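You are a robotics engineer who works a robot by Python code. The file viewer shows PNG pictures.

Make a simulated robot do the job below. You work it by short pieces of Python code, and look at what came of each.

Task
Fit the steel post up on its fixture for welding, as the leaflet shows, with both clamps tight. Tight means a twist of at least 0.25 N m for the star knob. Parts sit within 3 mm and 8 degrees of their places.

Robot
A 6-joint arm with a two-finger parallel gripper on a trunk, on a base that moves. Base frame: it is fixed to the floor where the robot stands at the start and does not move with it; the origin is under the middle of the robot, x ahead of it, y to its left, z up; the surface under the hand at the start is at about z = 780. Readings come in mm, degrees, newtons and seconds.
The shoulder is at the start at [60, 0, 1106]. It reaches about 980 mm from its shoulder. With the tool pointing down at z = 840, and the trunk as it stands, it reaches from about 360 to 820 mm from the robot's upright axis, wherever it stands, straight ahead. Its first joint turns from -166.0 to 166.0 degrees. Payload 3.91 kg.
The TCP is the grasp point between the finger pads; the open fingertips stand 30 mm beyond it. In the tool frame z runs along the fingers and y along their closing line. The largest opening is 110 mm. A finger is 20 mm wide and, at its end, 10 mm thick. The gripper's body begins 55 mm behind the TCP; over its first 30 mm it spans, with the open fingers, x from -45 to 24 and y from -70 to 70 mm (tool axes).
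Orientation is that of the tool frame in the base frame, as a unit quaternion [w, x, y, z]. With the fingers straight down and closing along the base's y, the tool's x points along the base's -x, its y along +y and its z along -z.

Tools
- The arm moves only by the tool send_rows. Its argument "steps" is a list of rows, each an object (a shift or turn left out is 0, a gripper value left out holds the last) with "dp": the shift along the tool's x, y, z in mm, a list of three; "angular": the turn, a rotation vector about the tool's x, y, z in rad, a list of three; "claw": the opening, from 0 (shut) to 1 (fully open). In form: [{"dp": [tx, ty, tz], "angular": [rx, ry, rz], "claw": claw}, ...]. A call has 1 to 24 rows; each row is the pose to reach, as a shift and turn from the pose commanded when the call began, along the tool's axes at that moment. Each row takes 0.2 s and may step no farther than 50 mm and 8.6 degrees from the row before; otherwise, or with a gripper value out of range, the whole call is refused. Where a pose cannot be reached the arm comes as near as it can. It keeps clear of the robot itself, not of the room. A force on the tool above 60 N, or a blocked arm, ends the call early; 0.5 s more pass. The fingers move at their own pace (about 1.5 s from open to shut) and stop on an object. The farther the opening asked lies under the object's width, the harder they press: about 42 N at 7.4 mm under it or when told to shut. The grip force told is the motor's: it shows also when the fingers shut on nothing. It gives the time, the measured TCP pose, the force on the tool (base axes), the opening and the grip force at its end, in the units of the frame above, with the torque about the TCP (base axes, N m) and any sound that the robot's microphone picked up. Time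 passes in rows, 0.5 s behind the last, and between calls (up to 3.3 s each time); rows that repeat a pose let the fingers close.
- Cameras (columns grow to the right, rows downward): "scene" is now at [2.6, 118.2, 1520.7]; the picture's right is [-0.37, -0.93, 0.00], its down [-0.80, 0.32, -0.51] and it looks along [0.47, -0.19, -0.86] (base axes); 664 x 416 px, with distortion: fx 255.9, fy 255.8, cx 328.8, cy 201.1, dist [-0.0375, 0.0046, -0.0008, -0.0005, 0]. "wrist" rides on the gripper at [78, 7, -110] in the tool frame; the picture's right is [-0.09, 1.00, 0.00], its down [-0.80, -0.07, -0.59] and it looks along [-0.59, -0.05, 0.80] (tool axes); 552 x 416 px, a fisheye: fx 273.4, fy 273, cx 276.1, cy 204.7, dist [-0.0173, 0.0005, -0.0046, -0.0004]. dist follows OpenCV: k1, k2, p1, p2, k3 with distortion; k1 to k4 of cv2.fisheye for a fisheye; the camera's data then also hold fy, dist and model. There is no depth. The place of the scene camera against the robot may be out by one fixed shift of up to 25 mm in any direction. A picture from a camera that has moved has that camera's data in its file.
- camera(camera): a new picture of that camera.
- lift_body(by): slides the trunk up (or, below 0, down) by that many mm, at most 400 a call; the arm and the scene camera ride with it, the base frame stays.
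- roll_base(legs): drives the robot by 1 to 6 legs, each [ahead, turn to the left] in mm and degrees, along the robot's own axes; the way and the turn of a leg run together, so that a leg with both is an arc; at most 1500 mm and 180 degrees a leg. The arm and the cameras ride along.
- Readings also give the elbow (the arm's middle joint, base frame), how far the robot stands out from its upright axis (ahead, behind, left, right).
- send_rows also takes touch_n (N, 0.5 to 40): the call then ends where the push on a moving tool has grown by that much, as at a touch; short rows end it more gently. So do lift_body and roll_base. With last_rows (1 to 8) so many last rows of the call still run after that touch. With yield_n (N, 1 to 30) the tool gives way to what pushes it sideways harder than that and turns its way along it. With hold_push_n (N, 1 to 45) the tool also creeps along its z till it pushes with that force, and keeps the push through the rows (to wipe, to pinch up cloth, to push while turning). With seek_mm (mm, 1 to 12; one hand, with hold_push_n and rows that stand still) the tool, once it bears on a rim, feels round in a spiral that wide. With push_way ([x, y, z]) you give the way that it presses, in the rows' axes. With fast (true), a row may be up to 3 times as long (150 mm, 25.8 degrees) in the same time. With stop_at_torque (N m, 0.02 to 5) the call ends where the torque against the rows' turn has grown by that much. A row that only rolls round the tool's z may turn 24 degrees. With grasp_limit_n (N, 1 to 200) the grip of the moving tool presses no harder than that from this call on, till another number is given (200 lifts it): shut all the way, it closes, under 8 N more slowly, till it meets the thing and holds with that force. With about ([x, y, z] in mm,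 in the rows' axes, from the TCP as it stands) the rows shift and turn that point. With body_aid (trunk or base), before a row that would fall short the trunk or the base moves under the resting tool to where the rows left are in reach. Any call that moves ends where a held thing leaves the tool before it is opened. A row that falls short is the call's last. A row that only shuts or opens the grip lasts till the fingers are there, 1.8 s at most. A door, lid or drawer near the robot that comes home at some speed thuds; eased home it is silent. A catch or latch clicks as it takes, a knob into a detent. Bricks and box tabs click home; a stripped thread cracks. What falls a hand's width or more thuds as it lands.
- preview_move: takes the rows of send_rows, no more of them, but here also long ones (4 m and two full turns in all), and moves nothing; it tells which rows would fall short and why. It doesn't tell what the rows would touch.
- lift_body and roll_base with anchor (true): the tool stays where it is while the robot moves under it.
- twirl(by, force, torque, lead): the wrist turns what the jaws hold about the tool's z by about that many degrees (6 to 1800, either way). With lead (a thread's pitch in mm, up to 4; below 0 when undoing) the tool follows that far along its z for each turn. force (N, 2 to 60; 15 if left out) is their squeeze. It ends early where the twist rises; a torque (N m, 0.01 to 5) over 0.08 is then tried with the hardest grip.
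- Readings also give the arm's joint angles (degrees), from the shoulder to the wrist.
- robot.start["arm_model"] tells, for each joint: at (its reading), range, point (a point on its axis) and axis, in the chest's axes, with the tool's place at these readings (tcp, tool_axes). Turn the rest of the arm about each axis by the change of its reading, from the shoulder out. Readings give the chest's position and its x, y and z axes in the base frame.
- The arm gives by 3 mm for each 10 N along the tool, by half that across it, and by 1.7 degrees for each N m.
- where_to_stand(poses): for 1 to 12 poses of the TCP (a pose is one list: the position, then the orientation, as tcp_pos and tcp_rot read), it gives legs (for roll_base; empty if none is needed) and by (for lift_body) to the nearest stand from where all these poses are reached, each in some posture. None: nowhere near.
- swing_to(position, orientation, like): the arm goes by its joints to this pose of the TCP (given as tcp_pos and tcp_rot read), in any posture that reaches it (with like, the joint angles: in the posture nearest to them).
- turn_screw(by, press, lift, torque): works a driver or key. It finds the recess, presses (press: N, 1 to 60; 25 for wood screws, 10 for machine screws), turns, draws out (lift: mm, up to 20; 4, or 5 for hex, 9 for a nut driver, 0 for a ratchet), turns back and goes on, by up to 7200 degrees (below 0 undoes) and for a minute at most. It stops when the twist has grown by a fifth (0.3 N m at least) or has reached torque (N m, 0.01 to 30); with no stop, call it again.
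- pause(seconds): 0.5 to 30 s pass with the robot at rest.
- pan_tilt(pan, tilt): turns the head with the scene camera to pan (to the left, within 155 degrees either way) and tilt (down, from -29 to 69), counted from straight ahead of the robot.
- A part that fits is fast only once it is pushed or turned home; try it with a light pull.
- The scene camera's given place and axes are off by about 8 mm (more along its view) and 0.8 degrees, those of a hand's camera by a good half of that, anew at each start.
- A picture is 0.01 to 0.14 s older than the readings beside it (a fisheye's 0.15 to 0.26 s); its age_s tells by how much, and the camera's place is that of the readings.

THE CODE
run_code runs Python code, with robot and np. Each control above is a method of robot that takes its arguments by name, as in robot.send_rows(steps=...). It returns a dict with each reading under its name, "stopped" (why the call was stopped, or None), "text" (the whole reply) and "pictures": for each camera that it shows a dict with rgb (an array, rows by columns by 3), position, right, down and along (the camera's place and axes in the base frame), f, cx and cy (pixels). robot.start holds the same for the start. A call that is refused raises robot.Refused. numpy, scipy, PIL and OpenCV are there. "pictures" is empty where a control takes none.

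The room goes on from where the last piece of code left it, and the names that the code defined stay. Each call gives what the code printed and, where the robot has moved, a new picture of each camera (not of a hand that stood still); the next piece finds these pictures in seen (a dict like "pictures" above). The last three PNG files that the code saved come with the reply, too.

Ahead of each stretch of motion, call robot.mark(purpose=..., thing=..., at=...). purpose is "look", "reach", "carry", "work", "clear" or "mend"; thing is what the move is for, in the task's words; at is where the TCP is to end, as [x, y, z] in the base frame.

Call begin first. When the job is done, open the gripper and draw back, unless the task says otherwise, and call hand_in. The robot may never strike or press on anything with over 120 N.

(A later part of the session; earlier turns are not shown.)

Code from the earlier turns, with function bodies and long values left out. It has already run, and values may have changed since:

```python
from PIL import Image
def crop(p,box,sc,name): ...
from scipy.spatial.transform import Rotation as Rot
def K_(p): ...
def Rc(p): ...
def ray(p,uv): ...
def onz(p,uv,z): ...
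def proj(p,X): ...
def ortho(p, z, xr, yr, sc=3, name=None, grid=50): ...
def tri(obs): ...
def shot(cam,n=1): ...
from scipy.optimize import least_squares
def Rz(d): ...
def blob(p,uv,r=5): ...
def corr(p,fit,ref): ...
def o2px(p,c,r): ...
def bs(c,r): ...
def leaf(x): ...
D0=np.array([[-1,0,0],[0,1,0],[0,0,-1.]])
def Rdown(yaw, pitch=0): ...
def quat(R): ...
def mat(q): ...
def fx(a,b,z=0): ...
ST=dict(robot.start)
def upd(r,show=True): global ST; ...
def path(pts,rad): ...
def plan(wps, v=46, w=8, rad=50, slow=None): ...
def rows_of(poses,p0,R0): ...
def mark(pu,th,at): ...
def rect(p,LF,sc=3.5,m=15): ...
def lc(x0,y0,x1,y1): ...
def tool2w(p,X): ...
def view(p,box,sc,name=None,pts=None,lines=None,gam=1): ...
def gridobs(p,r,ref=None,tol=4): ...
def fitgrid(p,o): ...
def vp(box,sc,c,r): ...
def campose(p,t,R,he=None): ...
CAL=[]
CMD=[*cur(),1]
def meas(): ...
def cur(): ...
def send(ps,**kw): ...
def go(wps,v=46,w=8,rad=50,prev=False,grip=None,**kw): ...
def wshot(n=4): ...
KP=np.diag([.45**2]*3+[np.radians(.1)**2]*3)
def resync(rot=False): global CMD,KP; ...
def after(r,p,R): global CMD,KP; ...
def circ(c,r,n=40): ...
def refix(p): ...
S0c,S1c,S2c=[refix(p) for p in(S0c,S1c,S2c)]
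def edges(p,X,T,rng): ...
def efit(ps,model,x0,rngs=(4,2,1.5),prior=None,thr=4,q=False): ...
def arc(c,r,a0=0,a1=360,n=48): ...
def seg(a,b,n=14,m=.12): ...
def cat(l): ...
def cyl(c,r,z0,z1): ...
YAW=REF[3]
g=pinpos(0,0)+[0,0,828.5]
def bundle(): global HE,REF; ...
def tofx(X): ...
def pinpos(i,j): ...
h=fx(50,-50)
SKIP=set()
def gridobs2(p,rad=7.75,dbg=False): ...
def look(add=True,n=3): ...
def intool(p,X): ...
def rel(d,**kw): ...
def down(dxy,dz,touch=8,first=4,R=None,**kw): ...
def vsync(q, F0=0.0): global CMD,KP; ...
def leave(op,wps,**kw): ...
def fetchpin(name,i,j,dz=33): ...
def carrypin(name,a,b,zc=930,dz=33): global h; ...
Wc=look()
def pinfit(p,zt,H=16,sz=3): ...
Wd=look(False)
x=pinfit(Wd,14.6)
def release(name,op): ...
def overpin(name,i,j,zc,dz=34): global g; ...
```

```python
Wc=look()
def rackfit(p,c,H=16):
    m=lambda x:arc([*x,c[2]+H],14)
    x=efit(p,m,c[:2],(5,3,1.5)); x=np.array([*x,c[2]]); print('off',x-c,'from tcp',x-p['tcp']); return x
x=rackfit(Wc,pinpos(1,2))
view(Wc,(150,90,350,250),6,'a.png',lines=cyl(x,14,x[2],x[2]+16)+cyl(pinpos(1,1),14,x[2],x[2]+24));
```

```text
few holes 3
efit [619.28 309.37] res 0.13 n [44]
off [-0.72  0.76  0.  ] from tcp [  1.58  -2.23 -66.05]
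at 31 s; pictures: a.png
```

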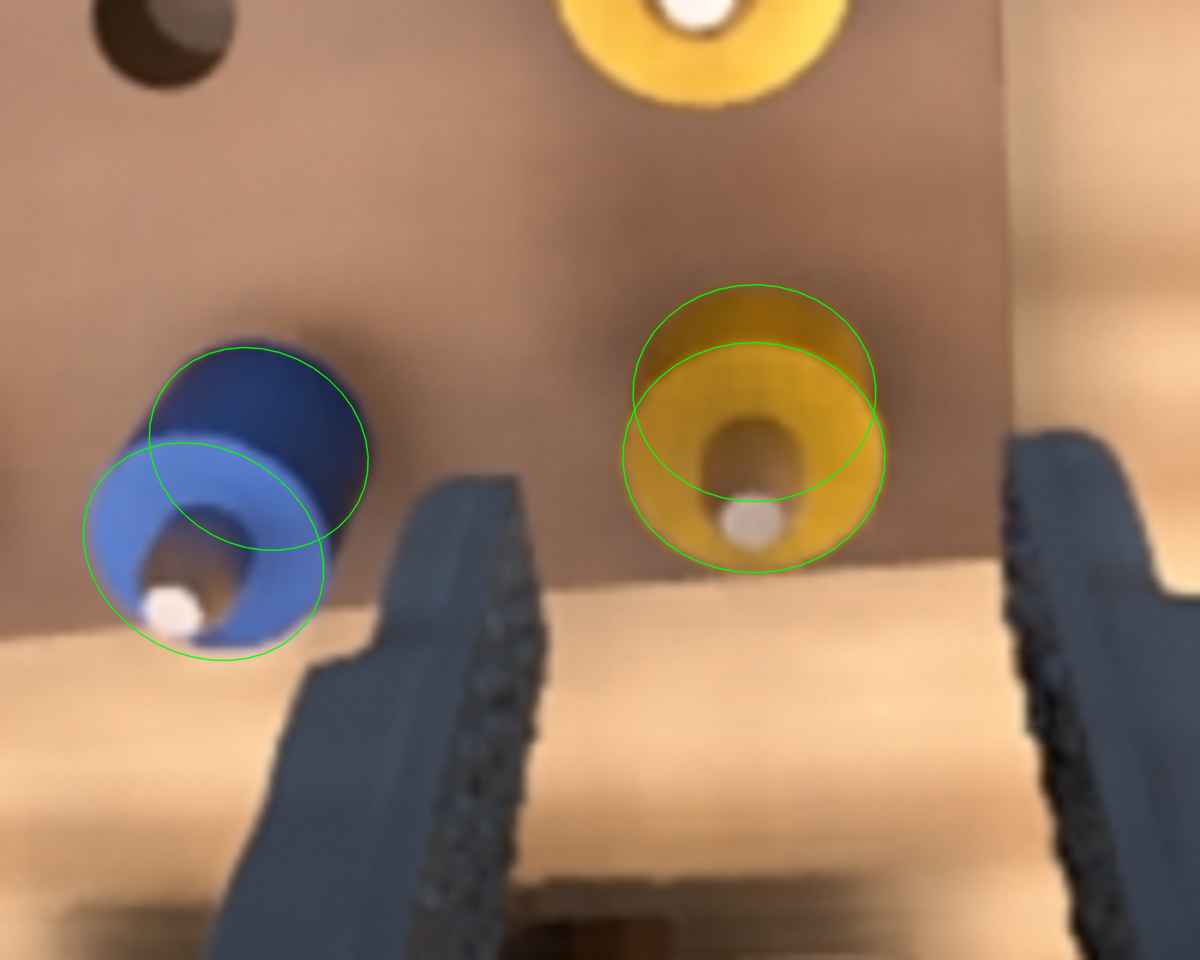

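```python
def psync(q):
    global CMD,KP
    CMD=[q['tcp'].copy(),Rot.from_matrix([q['R'],CMD[1]]).mean().as_matrix(),1]; KP=np.diag([.3**2]*3+[np.radians(.08)**2]*3)
def grab(g,R=None,above=12,claw=0,v=22,**kw):
    go([(g+[0,0,above],R),(g,)],v=v,rad=8,grip=claw,**kw)
psync(Wc); grab(x+[0,0,33],above=18)
assert 25<ST['width']<29
carrypin('yellow pin 3',50,50,940)
```

```text
t 33.3 pos [620.2, 308.4, 831.3] ypr [-15.98   0.13   0.1 ] F [0.9, 1.1, -1.4] M [0.05, 0.0, 0.0] w 26.7 g 41.7 stop None
    ["joints allow a turn about the tool's z of: [120.0, -220.0]"]
    meas-cmd [ 0.92 -0.97  0.35] [ 0.14 -0.01  0.03]
t 36.4 pos [612.5, -95.9, 878.5] ypr [-15.87  -0.1    0.13] F [-0.7, -0.2, -0.1] M [-0.02, -0.03, -0.03] w 26.7 g 41.8 stop None
    ["joints allow a turn about the tool's z of: [160.0, -180.0]"]
    meas-cmd [ 1.92 -0.72  1.21] [ 0.1  -0.13  0.29]
at 36 s; pictures: scene, wrist
```

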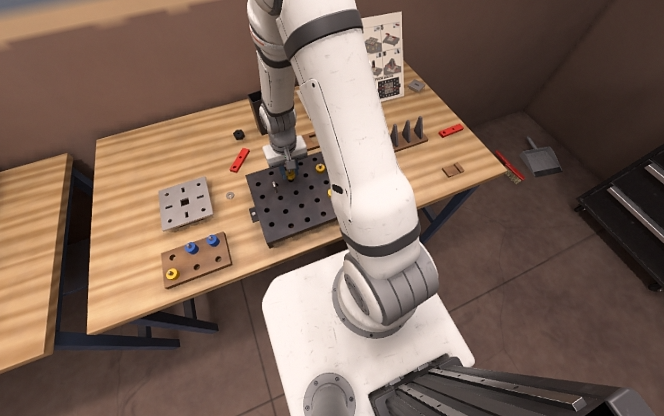

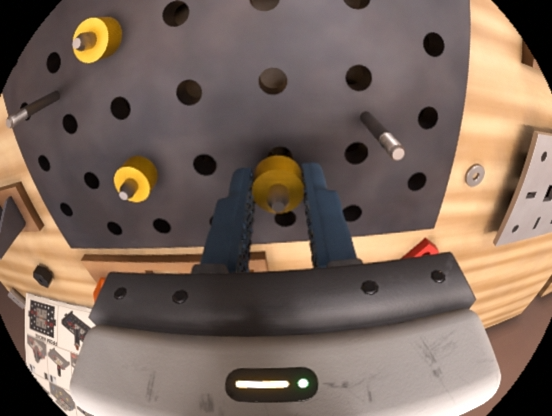

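```python
Wc=look(); x=pinfit(Wc,17)
view(Wc,(210,120,350,250),6,'a.png',lines=cyl(x,14,x[2]-16,x[2])+[circ(h,7.75),circ(x+[0,0,13],3),circ(x,5.1)]);
```

```text
refix 10 [ 0.02 -1.66 -1.25  0.07  0.1  -0.06] 0.05
vis tcp [612.52 -97.56 877.25] fx [52.53 48.25 52.96] ypr [-15.97   0.04   0.13] cmd [611.9  -95.49 877.96]
efit [612.1  -97.38 860.77] res 0.22 n [64]
in tool [ 0.44  0.02 16.48] fx [52.07 48.31 36.48]
at 36 s; pictures: a.png
```

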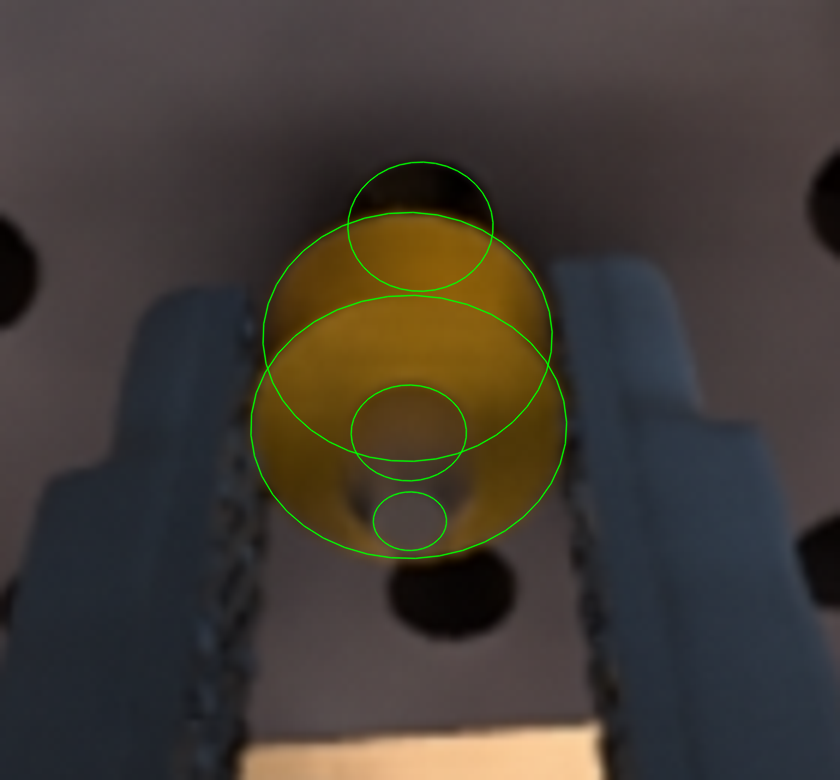

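```python
def seatpin(H=16,zt=17):
    global Wd,x
    vsync(Wc); down((h-x)[:2],x[2]-H-h[2]+3,touch=10)
    Wd=look(False); x=pinfit(Wd,zt,H); assert abs(x[2]-H-h[2])<1.3 and np.linalg.norm((x-h)[:2])<1.5
seatpin(); SKIP.add((50,50))
release('yellow pin 3',44)
overpin('yellow pin 4',0,2,930)
```

```text
t 38.1 pos [610.7, -94.3, 857.1] ypr [-15.87   0.02   0.11] F [-0.5, -0.1, 1.7] M [-0.05, 0.02, -0.01] w 26.7 g 42.4 stop stopped in row 6: the force on the tool changed by as much as was asked; the commanded pose now lies on the row's line, as far along as the tool got
    ["joints allow a turn about the tool's z of: [160.0, -180.0]", "stopped in row 6: the force on the tool changed by as much as was asked; the commanded pose now lies on the row's line, as far along as the tool got"]
refix 12 [ 0.36 -1.12 -0.28  0.01 -0.01 -0.03] 0.07
vis tcp [611.06 -95.42 856.82] fx [50.53 49.9  32.53] ypr [-15.97   0.01   0.08] cmd [610.7 -94.3 857.1]
efit [610.81 -95.26 840.38] res 0.22 n [64]
in tool [ 0.29  0.06 16.43] fx [50.24 49.99 16.1 ]
t 38.7 pos [610.9, -94.3, 856.8] ypr [-15.87   0.02   0.11] F [-0.5, -0.3, 0.6] M [-0.01, 0.0, -0.03] w 43.5 g 0.1 stop None
    ['mean force: [-0.12, 0.27, -0.05]', "joints allow a turn about the tool's z of: [160.0, -180.0]"]
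    meas-cmd [ 0.2  0.  -0.3] [ 0.01 -0.    0.06]
refix 12 [ 0.26 -1.2  -0.3   0.01  0.02 -0.03] 0.05
vis tcp [611.16 -95.5  856.5 ] fx [50.64 49.85 32.21] ypr [-15.97   0.05   0.07] cmd [610.8  -94.3  856.95]
t 41.8 pos [565.5, 324.5, 864.6] ypr [-15.87   0.     0.  ] F [0.1, -0.4, -0.1] M [0.03, -0.01, -0.01] w 43.5 g 0.0 stop None
    ["joints allow a turn about the tool's z of: [110.0, -230.0]"]
    meas-cmd [-2.64  0.86  0.65] [0.   0.   0.29]
at 42 s; pictures: scene, wrist
```

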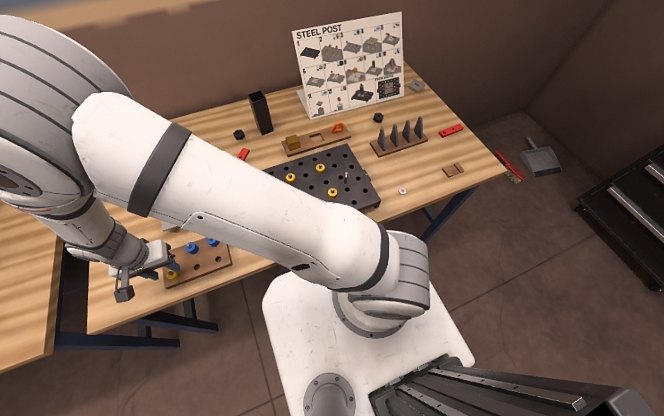

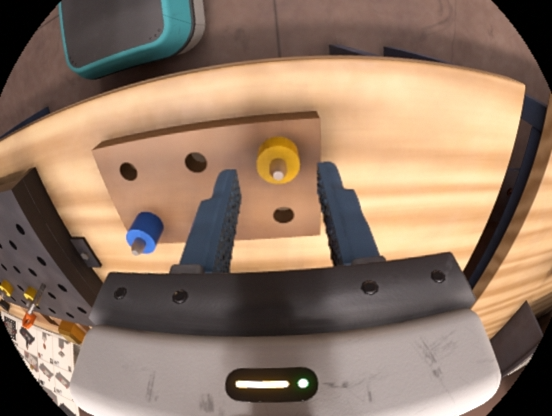

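```python
Wc=look(); x=rackfit(Wc,pinpos(0,2)); assert np.linalg.norm(x-pinpos(0,2))<3
psync(Wc); grab(x+[0,0,33],above=18)
assert 25<ST['width']<29
carrypin('yellow pin 4',-50,50,905)
```

```text
refix 4 [-0.04 -0.09  0.32 -0.09  0.01  0.04] 0.02
vis tcp [565.46 324.41 864.92] fx [-110.17  440.43   40.63] ypr [-15.85   0.04  -0.1 ] cmd [566.48 323.95 864.32]
efit [567.26 323.85] res 0.2 n [48]
off [-0.88  0.21  0.  ] from tcp [  1.79  -0.56 -66.97]
t 43.5 pos [569.0, 324.1, 831.8] ypr [-16.55   0.     0.  ] F [-0.1, -0.1, 0.3] M [-0.04, -0.03, 0.01] w 26.7 g 41.7 stop None
    ["joints allow a turn about the tool's z of: [110.0, -230.0]"]
    meas-cmd [1.74 0.25 0.85] [ 0.03 -0.03 -0.62]
t 46.4 pos [513.6, -68.0, 879.0] ypr [-16.33   0.1   -0.13] F [-0.9, 0.6, -0.4] M [-0.01, -0.03, -0.04] w 26.7 g 41.9 stop None
    ["joints allow a turn about the tool's z of: [160.0, -180.0]"]
    meas-cmd [-0.94 -0.67  1.71] [-0.1   0.13 -0.17]
at 46 s; pictures: scene, wrist
```

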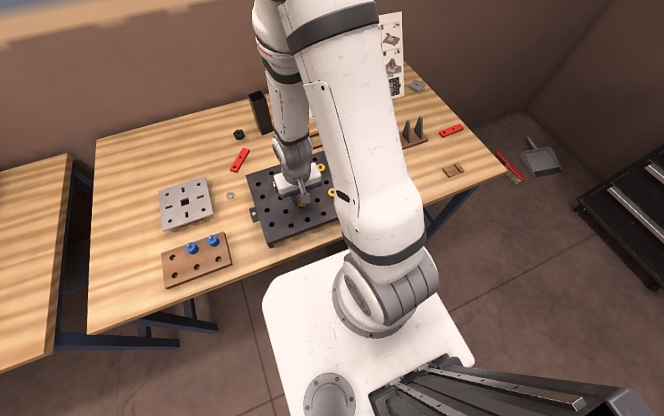

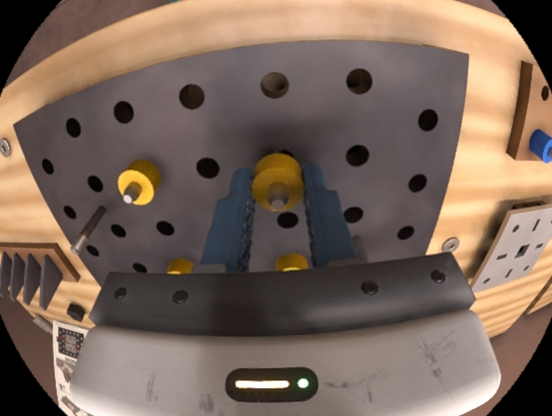

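```python
def blendR(Ra,Rb,k): return Rot.from_rotvec(Rot.from_matrix(Rb@Ra.T).as_rotvec()*k).as_matrix()@Ra
def rsync(R):
    e=np.degrees(Rot.from_matrix(R@CMD[1].T).magnitude()); return blendR(CMD[1],R,.25 if e<1 else 1)
def vsync(q,F0=0.):
    global CMD
    F=np.array(ST.get('mean force',ST['force']))-[0,0,F0]; F=F*(np.abs(F)>1.8)
    CMD=[q['tcp']-F*[.15,.15,.3],CMD[1],1]
def psync(q):
    global CMD
    CMD=[q['tcp'].copy(),CMD[1],1]
def resync(rot=False):
    global CMD
    p,R=meas(); CMD=[p,R if rot else rsync(R),1]
def after(r,p,R):
    global CMD
    pm,Rm=meas()
    if not r['stopped']: print('    meas-cmd',pm-p,np.degrees(Rot.from_matrix(Rm@R.T).as_rotvec()))
    CMD=[p,R,1]
    if r['stopped']: resync(); return
    if np.linalg.norm(r['force'])>3: return
    CMD=[p+(pm-p)*(.7 if np.linalg.norm(pm-p)<4 else 1),rsync(Rm),1]
Wc=look(); x=pinfit(Wc,17); assert np.linalg.norm((x-h)[:2])<4
seatpin(); SKIP.add((-50,50))
release('yellow pin 4',44)
overpin('blue pin 1',1,0,925,36)
```

```text
refix 15 [-0.06 -1.99 -0.72  0.11 -0.01 -0.11] 0.06
vis tcp [513.54 -69.99 878.28] fx [-50.22  47.17  53.99] ypr [-16.42   0.13   0.01] cmd [513.91 -67.57 878.36]
efit [512.17 -69.54 861.23] res 0.18 n [59]
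in tool [ 1.4   0.04 17.05] fx [-51.66  47.22  36.94]
t 47.7 pos [516.9, -66.0, 872.1] ypr [-16.44   0.31  -0.28] F [-2.2, -4.3, 0.5] M [-0.17, 0.16, 0.01] w 26.7 g 41.9 stop stopped in row 4: the force on the tool changed by as much as was asked; the commanded pose now lies on the row's line, as far along as the tool got
    ["joints allow a turn about the tool's z of: [160.0, -180.0]", "stopped in row 4: the force on the tool changed by as much as was asked; the commanded pose now lies on the row's line, as far along as the tool got"]
refix 13 [-0.58 -0.85 -0.94 -0.01 -0.13 -0.08] 0.08
vis tcp [516.32 -66.85 871.16] fx [-48.43  50.96  46.87] ypr [-16.51   0.2   -0.25] cmd [516.9 -66.  872.1]
efit [514.85 -66.58 854.16] res 0.21 n [63]
in tool [ 1.42 -0.09 17.  ] fx [-49.91  50.8   29.87]
Traceback (most recent call last):
  File "code32", line 24, in <module>
    seatpin(); SKIP.add((-50,50))
    ~~~~~~~^^
  File "code30", line 5, in seatpin
    Wd=look(False); x=pinfit(Wd,zt,H); assert abs(x[2]-H-h[2])<1.3 and np.linalg.norm((x-h)[:2])<1.5
                                              ^^^^^^^^^^^^^^^^^^^^^^^^^^^^^^^^^^^^^^^^^^^^^^^^^^^^^^
AssertionError
at 48 s; pictures: scene, wrist
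```

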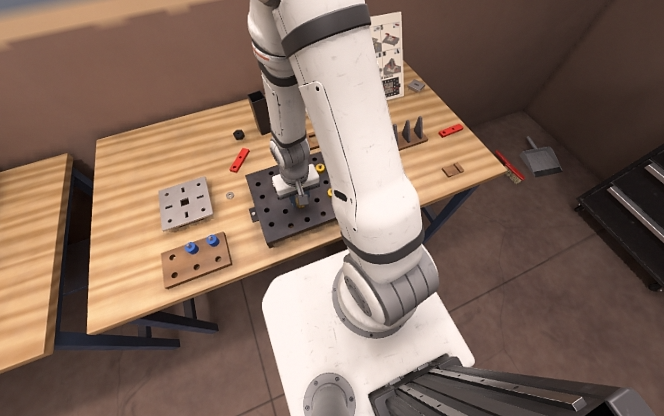

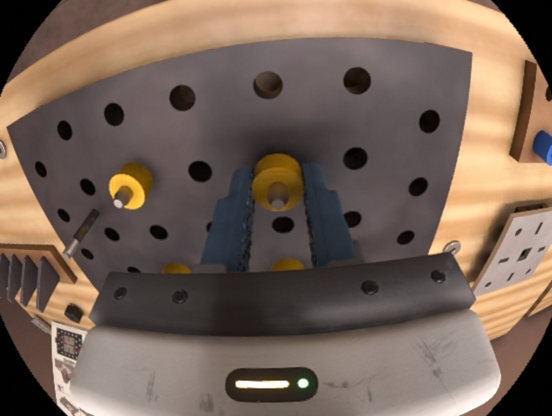

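```python
psync(Wd)
d=(h-x)[:2]+np.array(ST['force'][:2])*.17; print(d)
down(d,x[2]-16-h[2]+3,touch=12,first=.3)
Wd=look(False); x=pinfit(Wd,17)
```

```text
[-0.68 -1.48]
t 49.1 pos [515.6, -66.9, 856.7] ypr [-16.44   0.21  -0.15] F [-3.4, -5.5, 11.1] M [-0.08, 0.13, 0.02] w 26.7 g 42.1 stop None
    ["joints allow a turn about the tool's z of: [170.0, -180.0]"]
    meas-cmd [-0.03  1.43  2.42] [ 0.03  0.12 -0.16]
refix 13 [ 0.56 -0.31  0.8  -0.02 -0.05 -0.03] 0.07
vis tcp [516.16 -67.21 857.5 ] fx [-48.48  50.57  33.21] ypr [-16.51   0.16  -0.2 ] cmd [515.63 -68.33 854.28]
efit [514.78 -66.94 840.59] res 0.01 n [63]
in tool [ 1.35 -0.08 16.92] fx [-49.87  50.44  16.3 ]
at 49 s; pictures: scene, wrist
```

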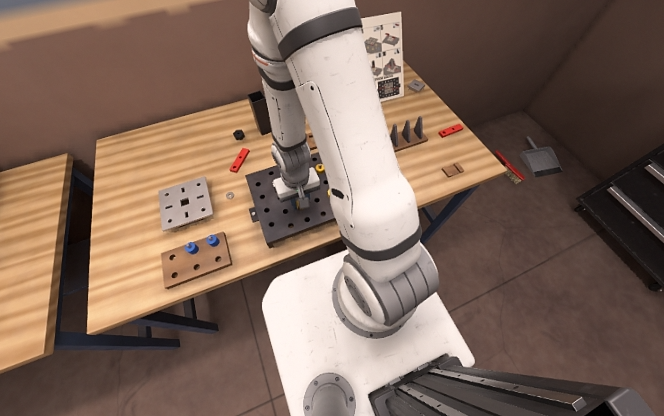

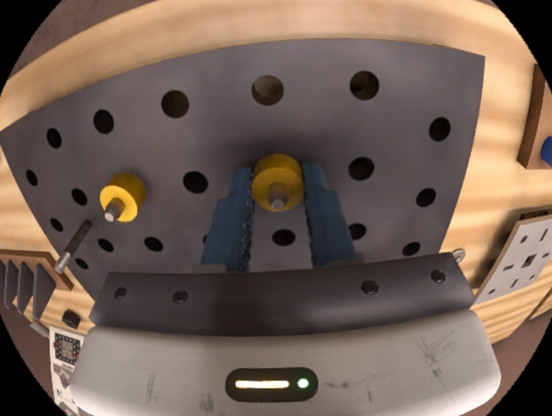

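```python
SKIP.add((-50,50))
q=release('yellow pin 4',44); pinfit(q,17)
overpin('blue pin 1',1,0,925,38)
```

```text
t 50.7 pos [515.7, -67.0, 856.6] ypr [-16.44   0.21  -0.15] F [0.5, 0.2, 0.1] M [0.03, 0.0, -0.03] w 43.4 g 0.0 stop None
    ['mean force: [-0.49, -0.19, 0.25]', "joints allow a turn about the tool's z of: [170.0, -180.0]"]
    meas-cmd [0.07 1.33 2.32] [ 0.03  0.12 -0.16]
refix 13 [ 0.56 -0.32  0.77  0.02 -0.07 -0.01] 0.07
vis tcp [516.26 -67.32 857.37] fx [-48.35  50.49  33.08] ypr [-16.49   0.14  -0.13] cmd [515.68 -67.4  855.91]
efit [514.67 -67.   840.72] res 0.04 n [64]
in tool [ 1.58 -0.1  16.65] fx [-49.97  50.35  16.43]
t 53.1 pos [587.0, 193.3, 869.0] ypr [-16.1   -0.08   0.24] F [0.6, 0.4, 0.8] M [-0.03, -0.02, 0.03] w 43.4 g 0.1 stop None
    ["joints allow a turn about the tool's z of: [120.0, -220.0]"]
    meas-cmd [ 0.41 -0.05  1.05] [ 0.21 -0.15  0.06]
at 53 s; pictures: scene, wrist
```

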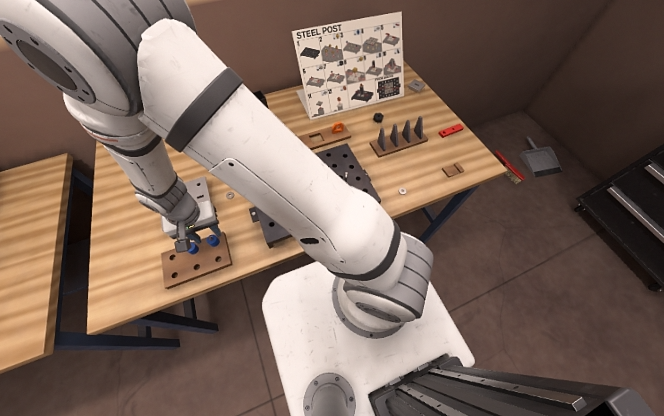

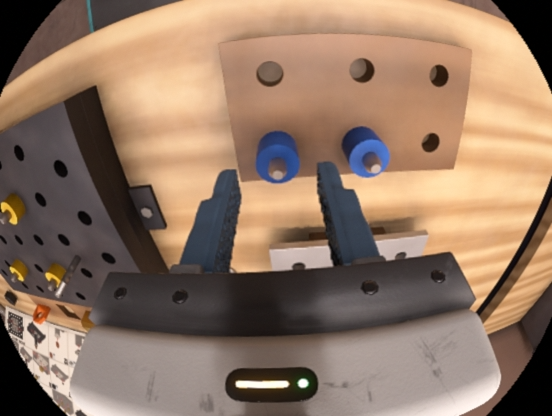

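```python
Wc=look(); x=rackfit(Wc,pinpos(1,0),24)
view(Wc,(150,90,350,250),6,'a.png',lines=cyl(x,14,x[2],x[2]+24));
print(len(CAL),[np.round(tofx(p['tcp'])) for p in CAL])
pa=refix(CAL[5]); pb=refix(CAL[7])
ls=sum([[circ(fx(a,b),4),circ(fx(a,b,49),3)] for a,b in[(25,105),(-25,-105)]],[])
Image.fromarray(np.hstack([view(pa,(85,40,175,110),8,lines=ls),view(pb,(340,100,430,170),8,lines=ls)])).save('b.png')
```

```text
refix 10 [-0.58 -0.24  0.65 -0.04  0.02  0.02] 0.03
vis tcp [586.42 193.06 869.65] fx [-53.46 320.11  45.36] ypr [-15.99  -0.13   0.13] cmd [586.88 193.32 868.68]
efit [586.06 193.1 ] res 0.22 n [47]
off [-0.53 -0.25  0.  ] from tcp [ -0.36   0.04 -71.7 ]
11 [array([-153., -274.,  260.]), array([-106., -353.,  259.]), array([-114.,  318.,   68.]), array([-106.,  320.,    4.]), array([ 52., -49.,  53.]), array([ 51., -49.,  31.]), array([-51., -48.,  52.]), array([52., 50., 54.]), array([-110.,  441.,   40.]), array([-51.,  49.,  55.]), array([-53., 321.,  45.])]
refix 10 [-0.28 -1.24 -0.66 -0.   -0.06 -0.07] 0.03
refix 10 [ 0.02 -1.66 -1.25  0.07  0.1  -0.06] 0.05
at 53 s; pictures: a.png, b.png
```

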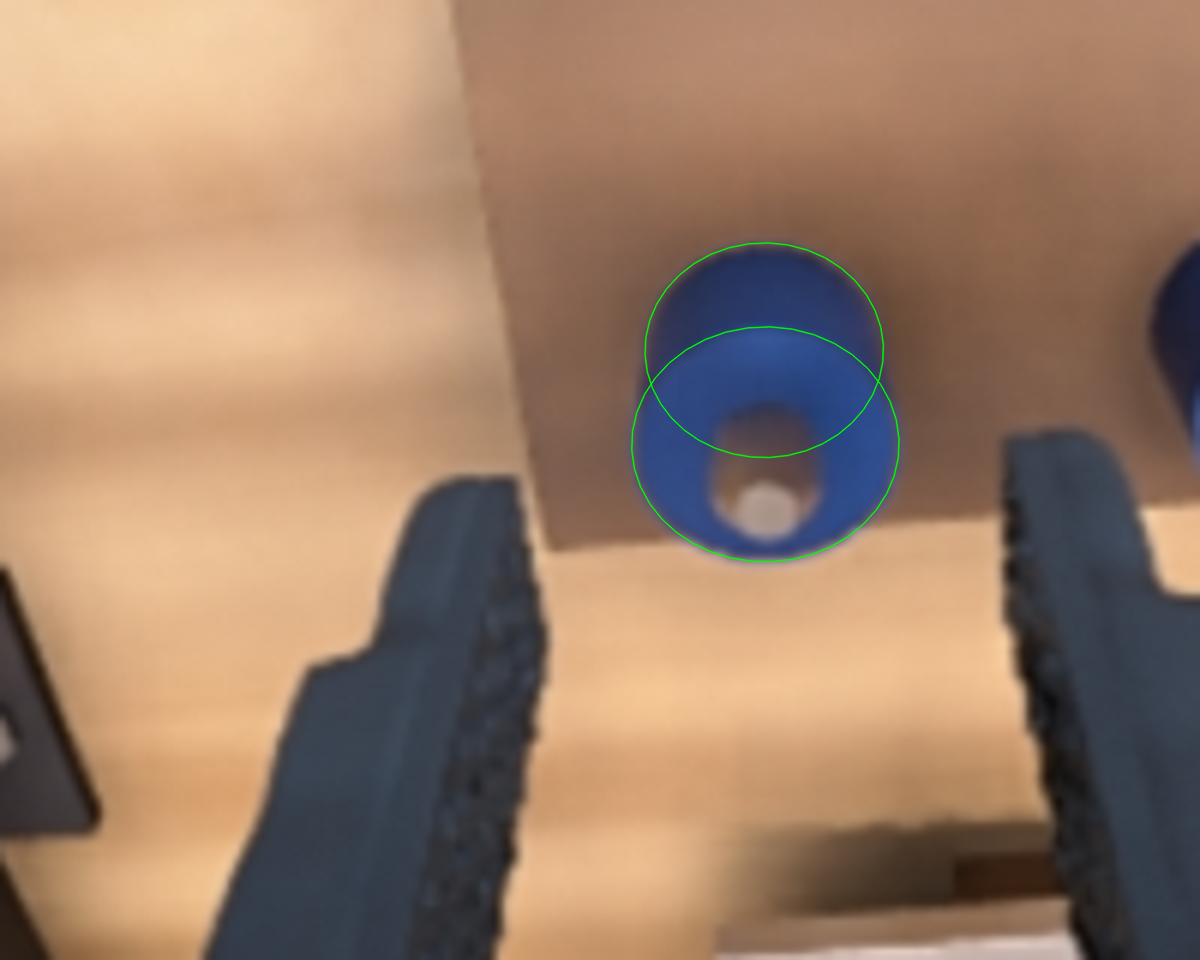

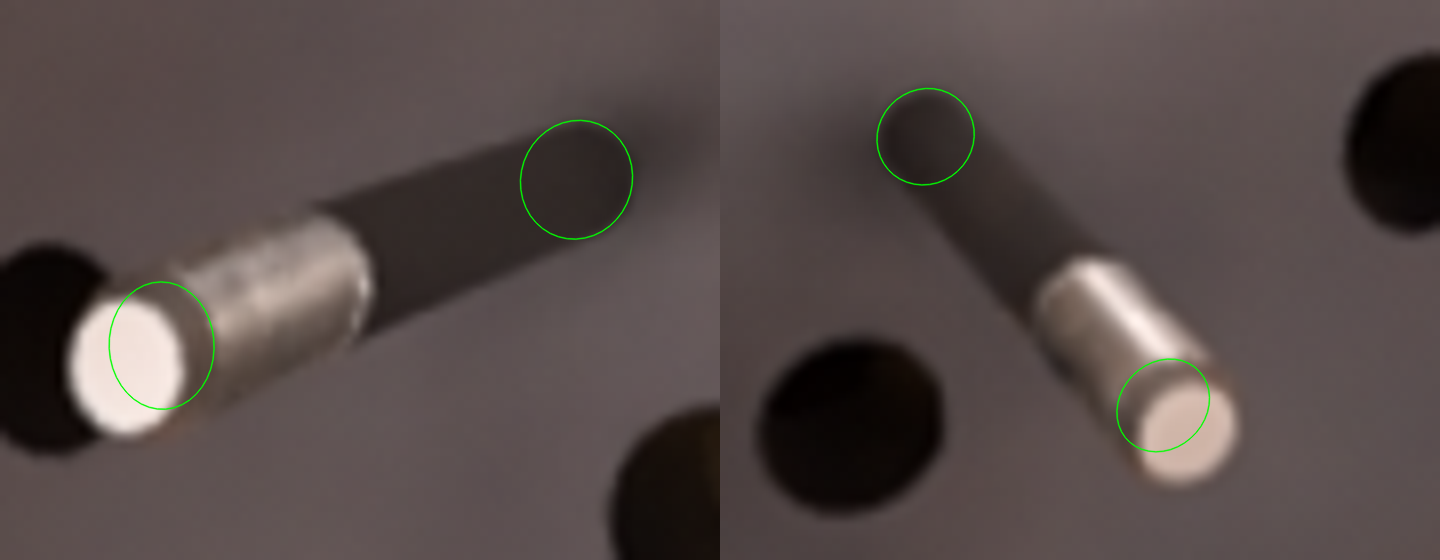

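```python
psync(Wc); grab(x+[0,0,36],above=18)
assert 25<ST['width']<29
carrypin('blue pin 1',-25,-150,950,36)
```

```text
t 54.8 pos [585.3, 195.0, 830.2] ypr [-16.1   -0.08   0.24] F [0.1, -1.2, -0.2] M [-0.07, -0.01, -0.02] w 27.2 g 42.3 stop None
    ["joints allow a turn about the tool's z of: [120.0, -220.0]"]
    meas-cmd [-0.76  1.9  -3.75] [ 0.16 -0.11  0.04]
t 58.2 pos [483.7, -265.0, 877.4] ypr [-16.1   -0.07   0.36] F [-0.4, -0.4, -1.2] M [0.01, 0.02, 0.03] w 26.9 g 41.8 stop None
    ["joints allow a turn about the tool's z of: [190.0, -150.0]"]
    meas-cmd [ 0.84  1.38 -2.89] [ 0.32 -0.16  0.06]
at 58 s; pictures: scene, wrist
```

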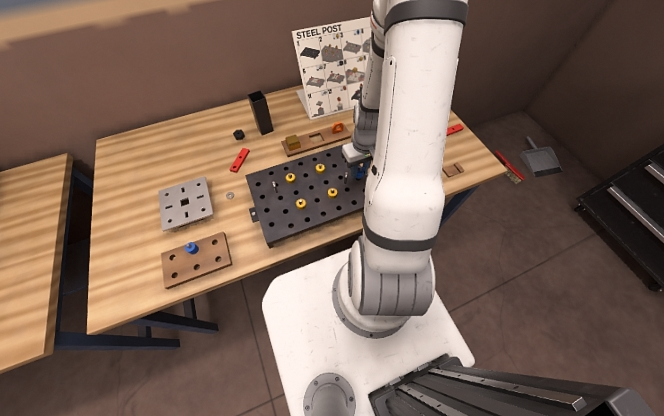

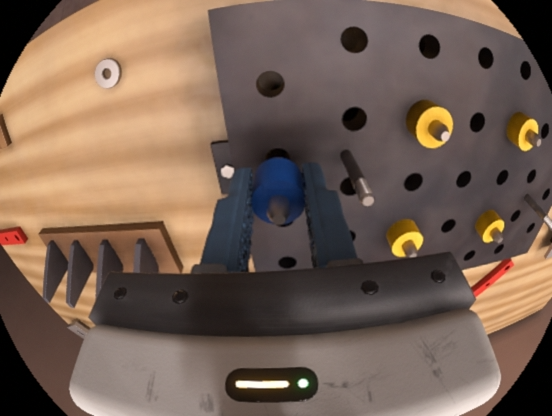

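```python
Wc=look(); x=pinfit(Wc,12,24)
view(Wc,(210,110,380,250),6,'a.png',lines=cyl(x,14,x[2]-24,x[2])+[circ(h,7.75),circ(x+[0,0,13],3),circ(x,5.1)]);
```

```text
refix 12 [-0.61 -1.73  1.56  0.04 -0.1  -0.01] 0.04
vis tcp [ 483.09 -266.73  878.96] fx [ -24.68 -150.26   54.68] ypr [-16.08  -0.18   0.37] cmd [ 483.45 -265.41  878.27]
efit [ 484.23 -266.84  870.49] res 0.25 n [61]
in tool [-1.1   0.15  8.48] fx [ -23.56 -150.06   46.2 ]
at 58 s; pictures: a.png
```

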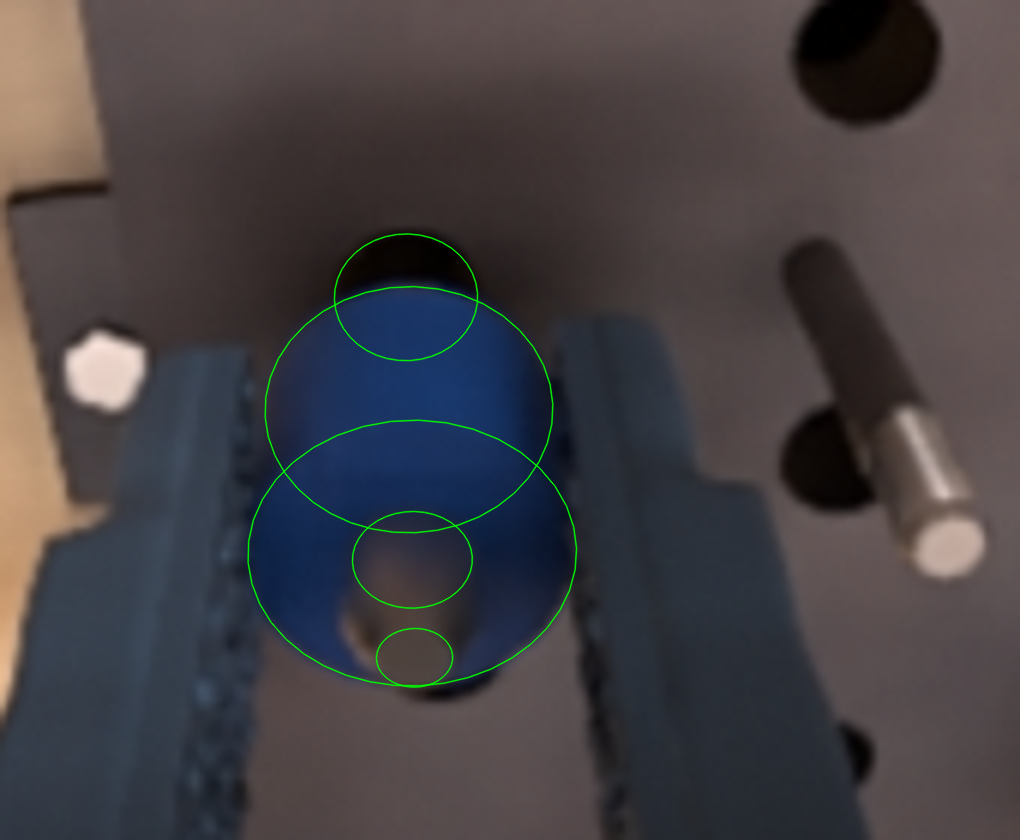

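```python
seatpin(24,8.5); SKIP.add((-25,-150))
release('blue pin 1',38)
overpin('blue pin 2',1,1,950,38)
```

```text
t 60.4 pos [482.4, -264.9, 857.4] ypr [-16.1    0.05   0.34] F [-1.7, 1.4, 0.9] M [0.04, 0.04, 0.0] w 26.9 g 42.0 stop stopped in row 7: the force on the tool changed by as much as was asked; the commanded pose now lies on the row's line, as far along as the tool got
    ["joints allow a turn about the tool's z of: [200.0, -150.0]", "stopped in row 7: the force on the tool changed by as much as was asked; the commanded pose now lies on the row's line, as far along as the tool got"]
refix 10 [-0.33 -1.35 -0.49 -0.07 -0.1  -0.01] 0.03
vis tcp [ 482.07 -266.25  856.91] fx [ -25.79 -150.09   32.62] ypr [-16.04  -0.08   0.28] cmd [ 482.4 -264.9  857.4]
efit [ 483.5  -266.55  847.99] res 0.21 n [61]
in tool [-1.44  0.06  8.92] fx [ -24.34 -149.98   23.7 ]
t 61.1 pos [483.5, -266.1, 855.7] ypr [-16.1   -0.45   0.06] F [-0.6, 0.1, -0.6] M [0.01, 0.0, 0.0] w 37.8 g 0.2 stop None
    ['mean force: [-0.5, 0.32, 0.48]', "joints allow a turn about the tool's z of: [200.0, -150.0]"]
    meas-cmd [ 1.1 -1.2 -1.7] [-0.21 -0.41  0.03]
refix 10 [ 0.07 -1.21  0.89  0.02 -0.1   0.03] 0.03
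vis tcp [ 483.57 -267.31  856.59] fx [ -24.06 -150.69   32.3 ] ypr [-16.03  -0.58   0.09] cmd [ 483.17 -265.74  856.21]
t 64.8 pos [601.9, 248.2, 869.6] ypr [-15.98  -0.1    0.13] F [-0.3, -0.2, 0.6] M [0.01, 0.01, 0.02] w 37.8 g 0.1 stop None
    ["joints allow a turn about the tool's z of: [120.0, -220.0]"]
    meas-cmd [-1.39 -2.78  1.65] [ 0.1  -0.13  0.17]
at 65 s; pictures: scene, wrist
```

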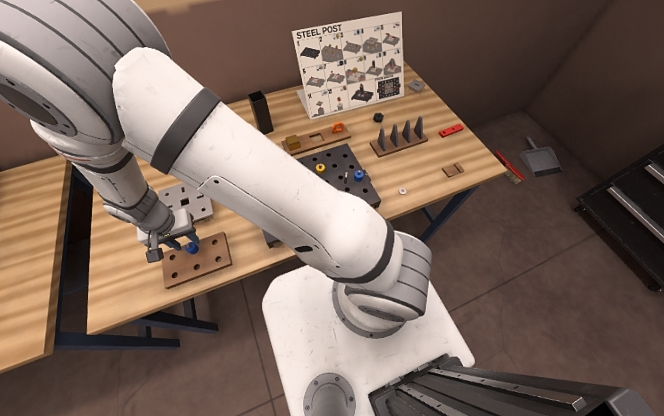

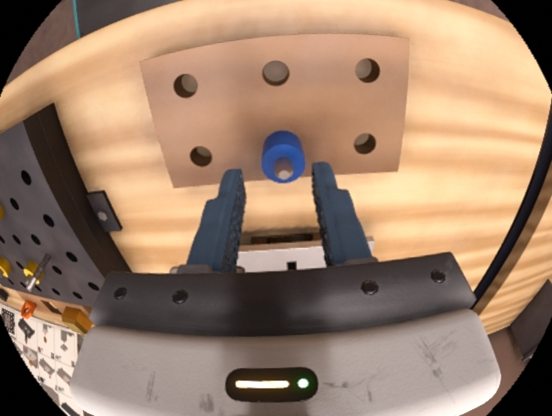

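```python
Wc=look(); x=rackfit(Wc,pinpos(1,1),24); assert np.linalg.norm(x-pinpos(1,1))<3
psync(Wc); grab(x+[0,0,36],above=22)
assert 25<ST['width']<29
carrypin('blue pin 2',25,150,915,36)
```

```text
refix 7 [ 0.27 -0.48  0.23 -0.01  0.01 -0.02] 0.03
vis tcp [602.17 247.72 869.83] fx [-53.56 376.99  45.54] ypr [-16.    -0.14   0.06] cmd [602.32 249.03 869.1 ]
efit [603.01 251.19] res 0.24 n [48]
off [-0.28  0.21  0.  ] from tcp [  0.84   3.47 -71.88]
t 66.4 pos [601.6, 253.1, 832.5] ypr [-15.98  -0.05  -0.34] F [-1.6, -6.3, -0.8] M [-0.2, 0.05, -0.02] w 27.0 g 41.4 stop None
    ["joints allow a turn about the tool's z of: [120.0, -220.0]"]
    meas-cmd [-1.41  1.91 -1.45] [-0.36  0.08  0.13]
t 68.8 pos [615.9, 12.1, 876.9] ypr [-15.98  -0.1    0.13] F [0.0, -0.4, -1.3] M [-0.03, -0.03, -0.01] w 27.0 g 42.1 stop None
    ["joints allow a turn about the tool's z of: [150.0, -190.0]"]
    meas-cmd [ 1.48  4.27 -3.39] [ 0.1  -0.13  0.17]
at 69 s; pictures: scene, wrist
```

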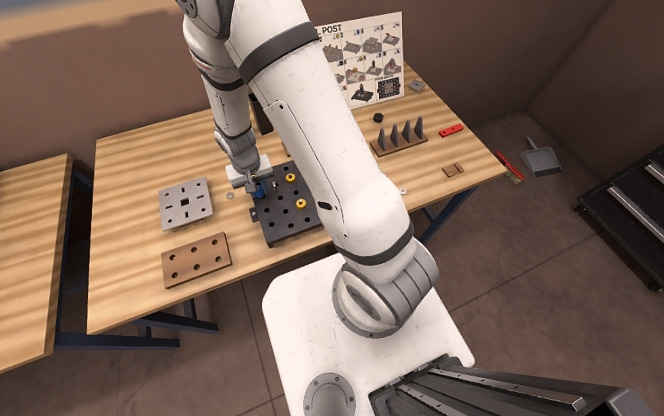

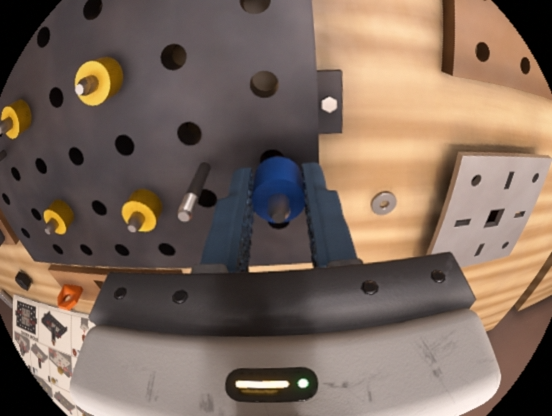

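```python
Wc=look(); x=pinfit(Wc,11,24)
view(Wc,(170,110,350,250),6,'a.png',lines=cyl(x,14,x[2]-24,x[2])+[circ(h,7.75),circ(x+[0,0,13],3),circ(x,5.1)]);
```

```text
refix 13 [ 0.37 -1.2  -0.33  0.04  0.02  0.08] 0.02
vis tcp [616.27  10.9  876.57] fx [ 25.92 153.46  52.29] ypr [-15.93  -0.1    0.14] cmd [615.9  12.1 876.9]
efit [617.61  10.58 866.21] res 0.23 n [63]
in tool [-1.36  0.03 10.37] fx [ 27.3  153.53  41.92]
at 69 s; pictures: a.png
```

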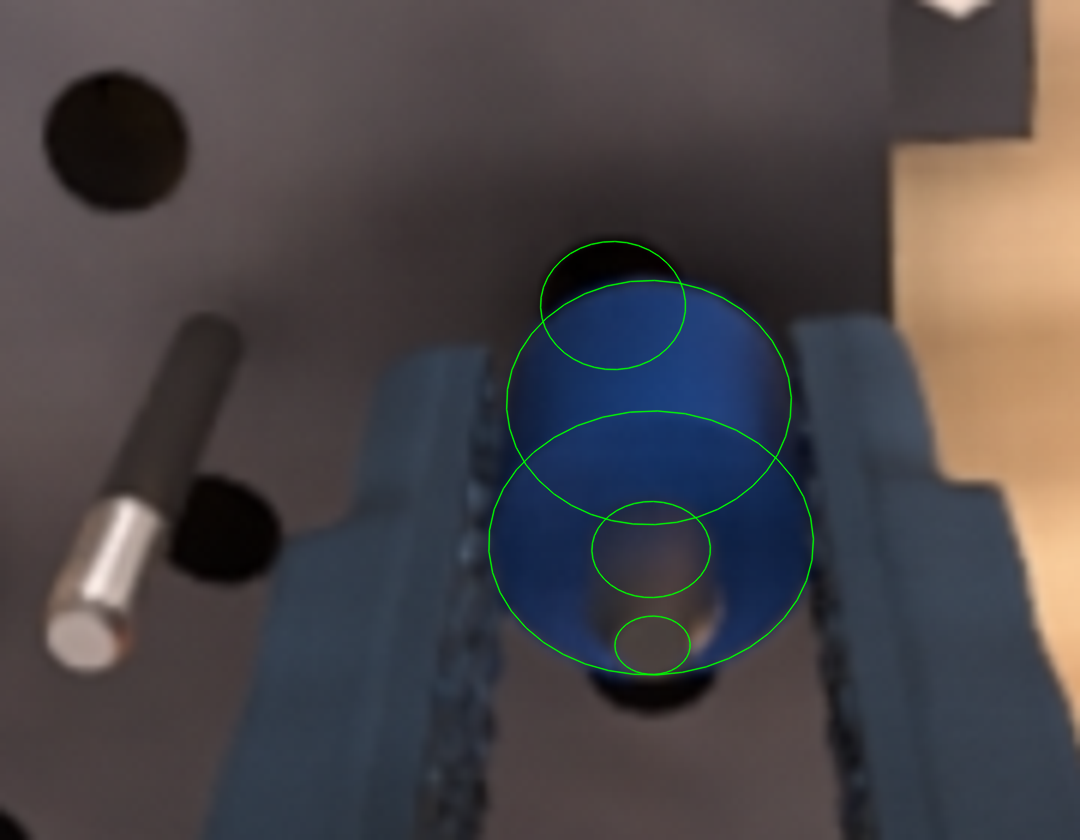

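```python
psync(Wc); p,R=cur(); print(ST['joint angles'])
send([(p+np.r_[(h-x)[:2],0],R,None)]*2); print(ST['joint angles'])
Wc=look(); x=pinfit(Wc,10.4,24)
if np.linalg.norm((x-h)[:2])<1.2: seatpin(24,10.4)
```

```text
[-22.0, 34.4, 0.0, 124.9, 0.2, 20.5, 21.1]
t 69.4 pos [612.7, 8.1, 877.1] ypr [-15.98  -0.1    0.13] F [0.2, -0.6, -0.3] M [-0.01, -0.04, 0.0] w 27.0 g 42.2 stop None
    ["joints allow a turn about the tool's z of: [150.0, -190.0]"]
    meas-cmd [-0.38 -0.05  0.53] [ 0.07 -0.1   0.13]
[-21.6, 34.1, 0.0, 125.6, 0.3, 20.2, 20.7]
refix 13 [ 0.27 -0.17  0.43  0.09 -0.   -0.06] 0.04
vis tcp [612.97   7.93 877.53] fx [ 23.58 149.69  53.24] ypr [-16.06  -0.11   0.18] cmd [612.81   8.12 876.94]
efit [614.32   7.64 867.29] res 0.26 n [63]
in tool [-1.35  0.06 10.24] fx [ 24.96 149.79  43.01]
t 70.8 pos [612.2, 8.7, 859.2] ypr [-15.98  -0.1    0.13] F [2.3, -3.1, 7.1] M [-0.07, 0.0, 0.0] w 27.0 g 41.6 stop None
    ["joints allow a turn about the tool's z of: [150.0, -190.0]"]
    meas-cmd [-0.87  0.58  3.68] [ 0.05 -0.07  0.1 ]
refix 11 [ 0.11  0.15 -0.02  0.03 -0.16 -0.06] 0.05
vis tcp [612.31   8.85 859.18] fx [ 22.69 150.4   34.89] ypr [-16.01  -0.31   0.17] cmd [613.07   8.12 855.52]
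efit [614.19   8.28 848.22] res 0.16 n [58]
in tool [-1.9  -0.07 10.97] fx [ 24.66 150.37  23.93]
at 71 s; pictures: scene, wrist
```

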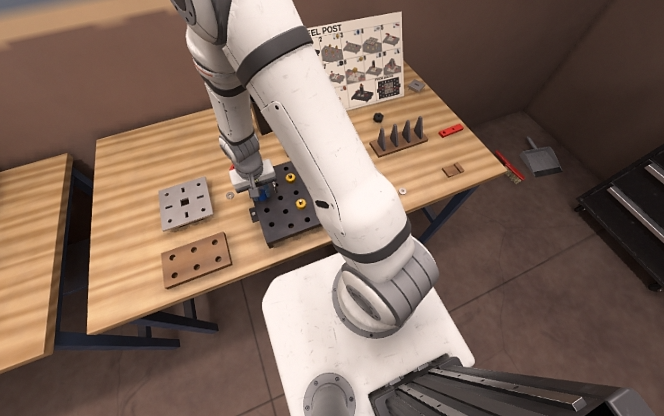

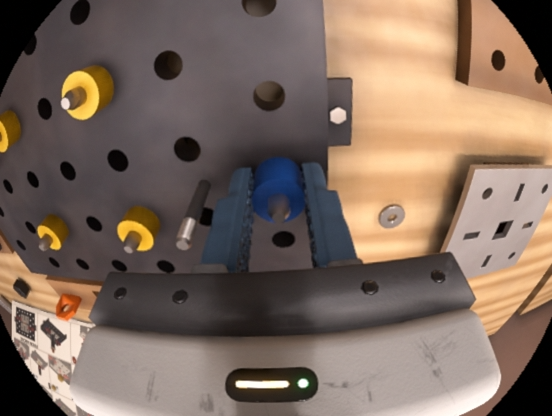

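```python
SKIP.add((25,150)); Wp=Wc
bundle()
S0c,S1c,S2c=[refix(p) for p in(S0c,S1c,S2c)]; Wp=refix(CAL[-1]); Wq=refix(CAL[10])
def frame(x): return lambda a,b,c=0: np.array(x[:3])+Rz(x[3])@np.array([a,b,c],float)
def rectl(f,a0,a1,b0,b1,c=0): return np.vstack([np.linspace(f(*u,c),f(*v,c),12) for u,v in zip([(a0,b0),(a1,b0),(a1,b1),(a0,b1)],[(a1,b0),(a1,b1),(a0,b1),(a0,b0)])])
def rects(f,a0,a1,b0,b1,c=0,n=10,m=.12): return cat([seg(f(*u,c),f(*v,c),n,m) for u,v in zip([(a0,b0),(a1,b0),(a1,b1),(a0,b1)],[(a1,b0),(a1,b1),(a0,b1),(a0,b0)])])
ob=[(S2c,[vp((150,170),9,*u) for u in[(436,131),(150,220),(178,458),(478,357)]]),(S0c,[vp((185,115),11,*u) for u in[(637,115),(340,138),(302,360),(616,337)]])]
C4=[(50,-50),(50,50),(-50,50),(-50,-50)]
s_=least_squares(lambda x:np.concatenate([(proj(p,[frame(x)(*c) for c in C4])-U).ravel() for p,U in ob]),[760,205,812,-16]); print(s_.x,s_.fun)
PL=efit([Wp],lambda x:cat([arc(frame(x)(*c),x[4],n=24) for c in C4]+[rects(frame(x),-x[5],x[5],-x[5],x[5])]),[*s_.x,5.5,75],(3,2,1.5))
f=frame(PL)
def platel(f): return [circ(f(*c),5.5) for c in C4]+[rectl(f,-75,75,-75,75),rectl(f,-75,75,-75,75,-8),rectl(f,-12,12,-12,12),rectl(f,38,60,-3.5,3.5),rectl(f,-60,-38,-3.5,3.5),rectl(f,-3.5,3.5,38,60),rectl(f,-3.5,3.5,-60,-38)]
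view(Wp,(420,140,552,275),9,'a.png',lines=platel(f))
view(Wq,(255,210,445,280),8,'b.png',lines=platel(f));
```

```text
x [   2.61   -0.26    6.53    0.01    0.03    0.15  548.87 -128.45  824.26  -16.12    9.6    29.28    0.79] 
sd [0.48 0.18 0.75 0.04 0.05 0.05 0.48 0.27 0.75 0.05 0.15 0.55 0.24]
[[-0.29 -0.91  1.47  0.05 -0.07  0.  ]
 [ 0.14 -0.03  0.14 -0.03 -0.   -0.  ]
 [ 0.4  -0.34 -0.28  0.01  0.01  0.09]
 [ 0.3   0.64  0.34  0.04 -0.01 -0.04]]
refix 26 [-1.05  1.06  2.14 -0.01 -0.02  0.03] 0.04
refix 30 [-1.    1.21  2.33 -0.01 -0.01  0.03] 0.06
refix 29 [-0.99  1.23  2.3  -0.02 -0.01  0.03] 0.05
refix 13 [ 0.32  0.69  0.46  0.06  0.   -0.04] 0.04
refix 10 [-0.66  0.43  0.59 -0.07  0.01  0.03] 0.05
[761.4  206.25 807.25 -16.2 ] [-0.05 -0.09  0.09  0.07 -0.06  0.    0.05  0.05 -0.04  0.03  0.04 -0.04  0.06  0.05 -0.07 -0.07]
efit [759.91 206.55 809.44 -16.12   5.9   75.14] res 0.16 n [117]
at 71 s; pictures: a.png, b.png
```

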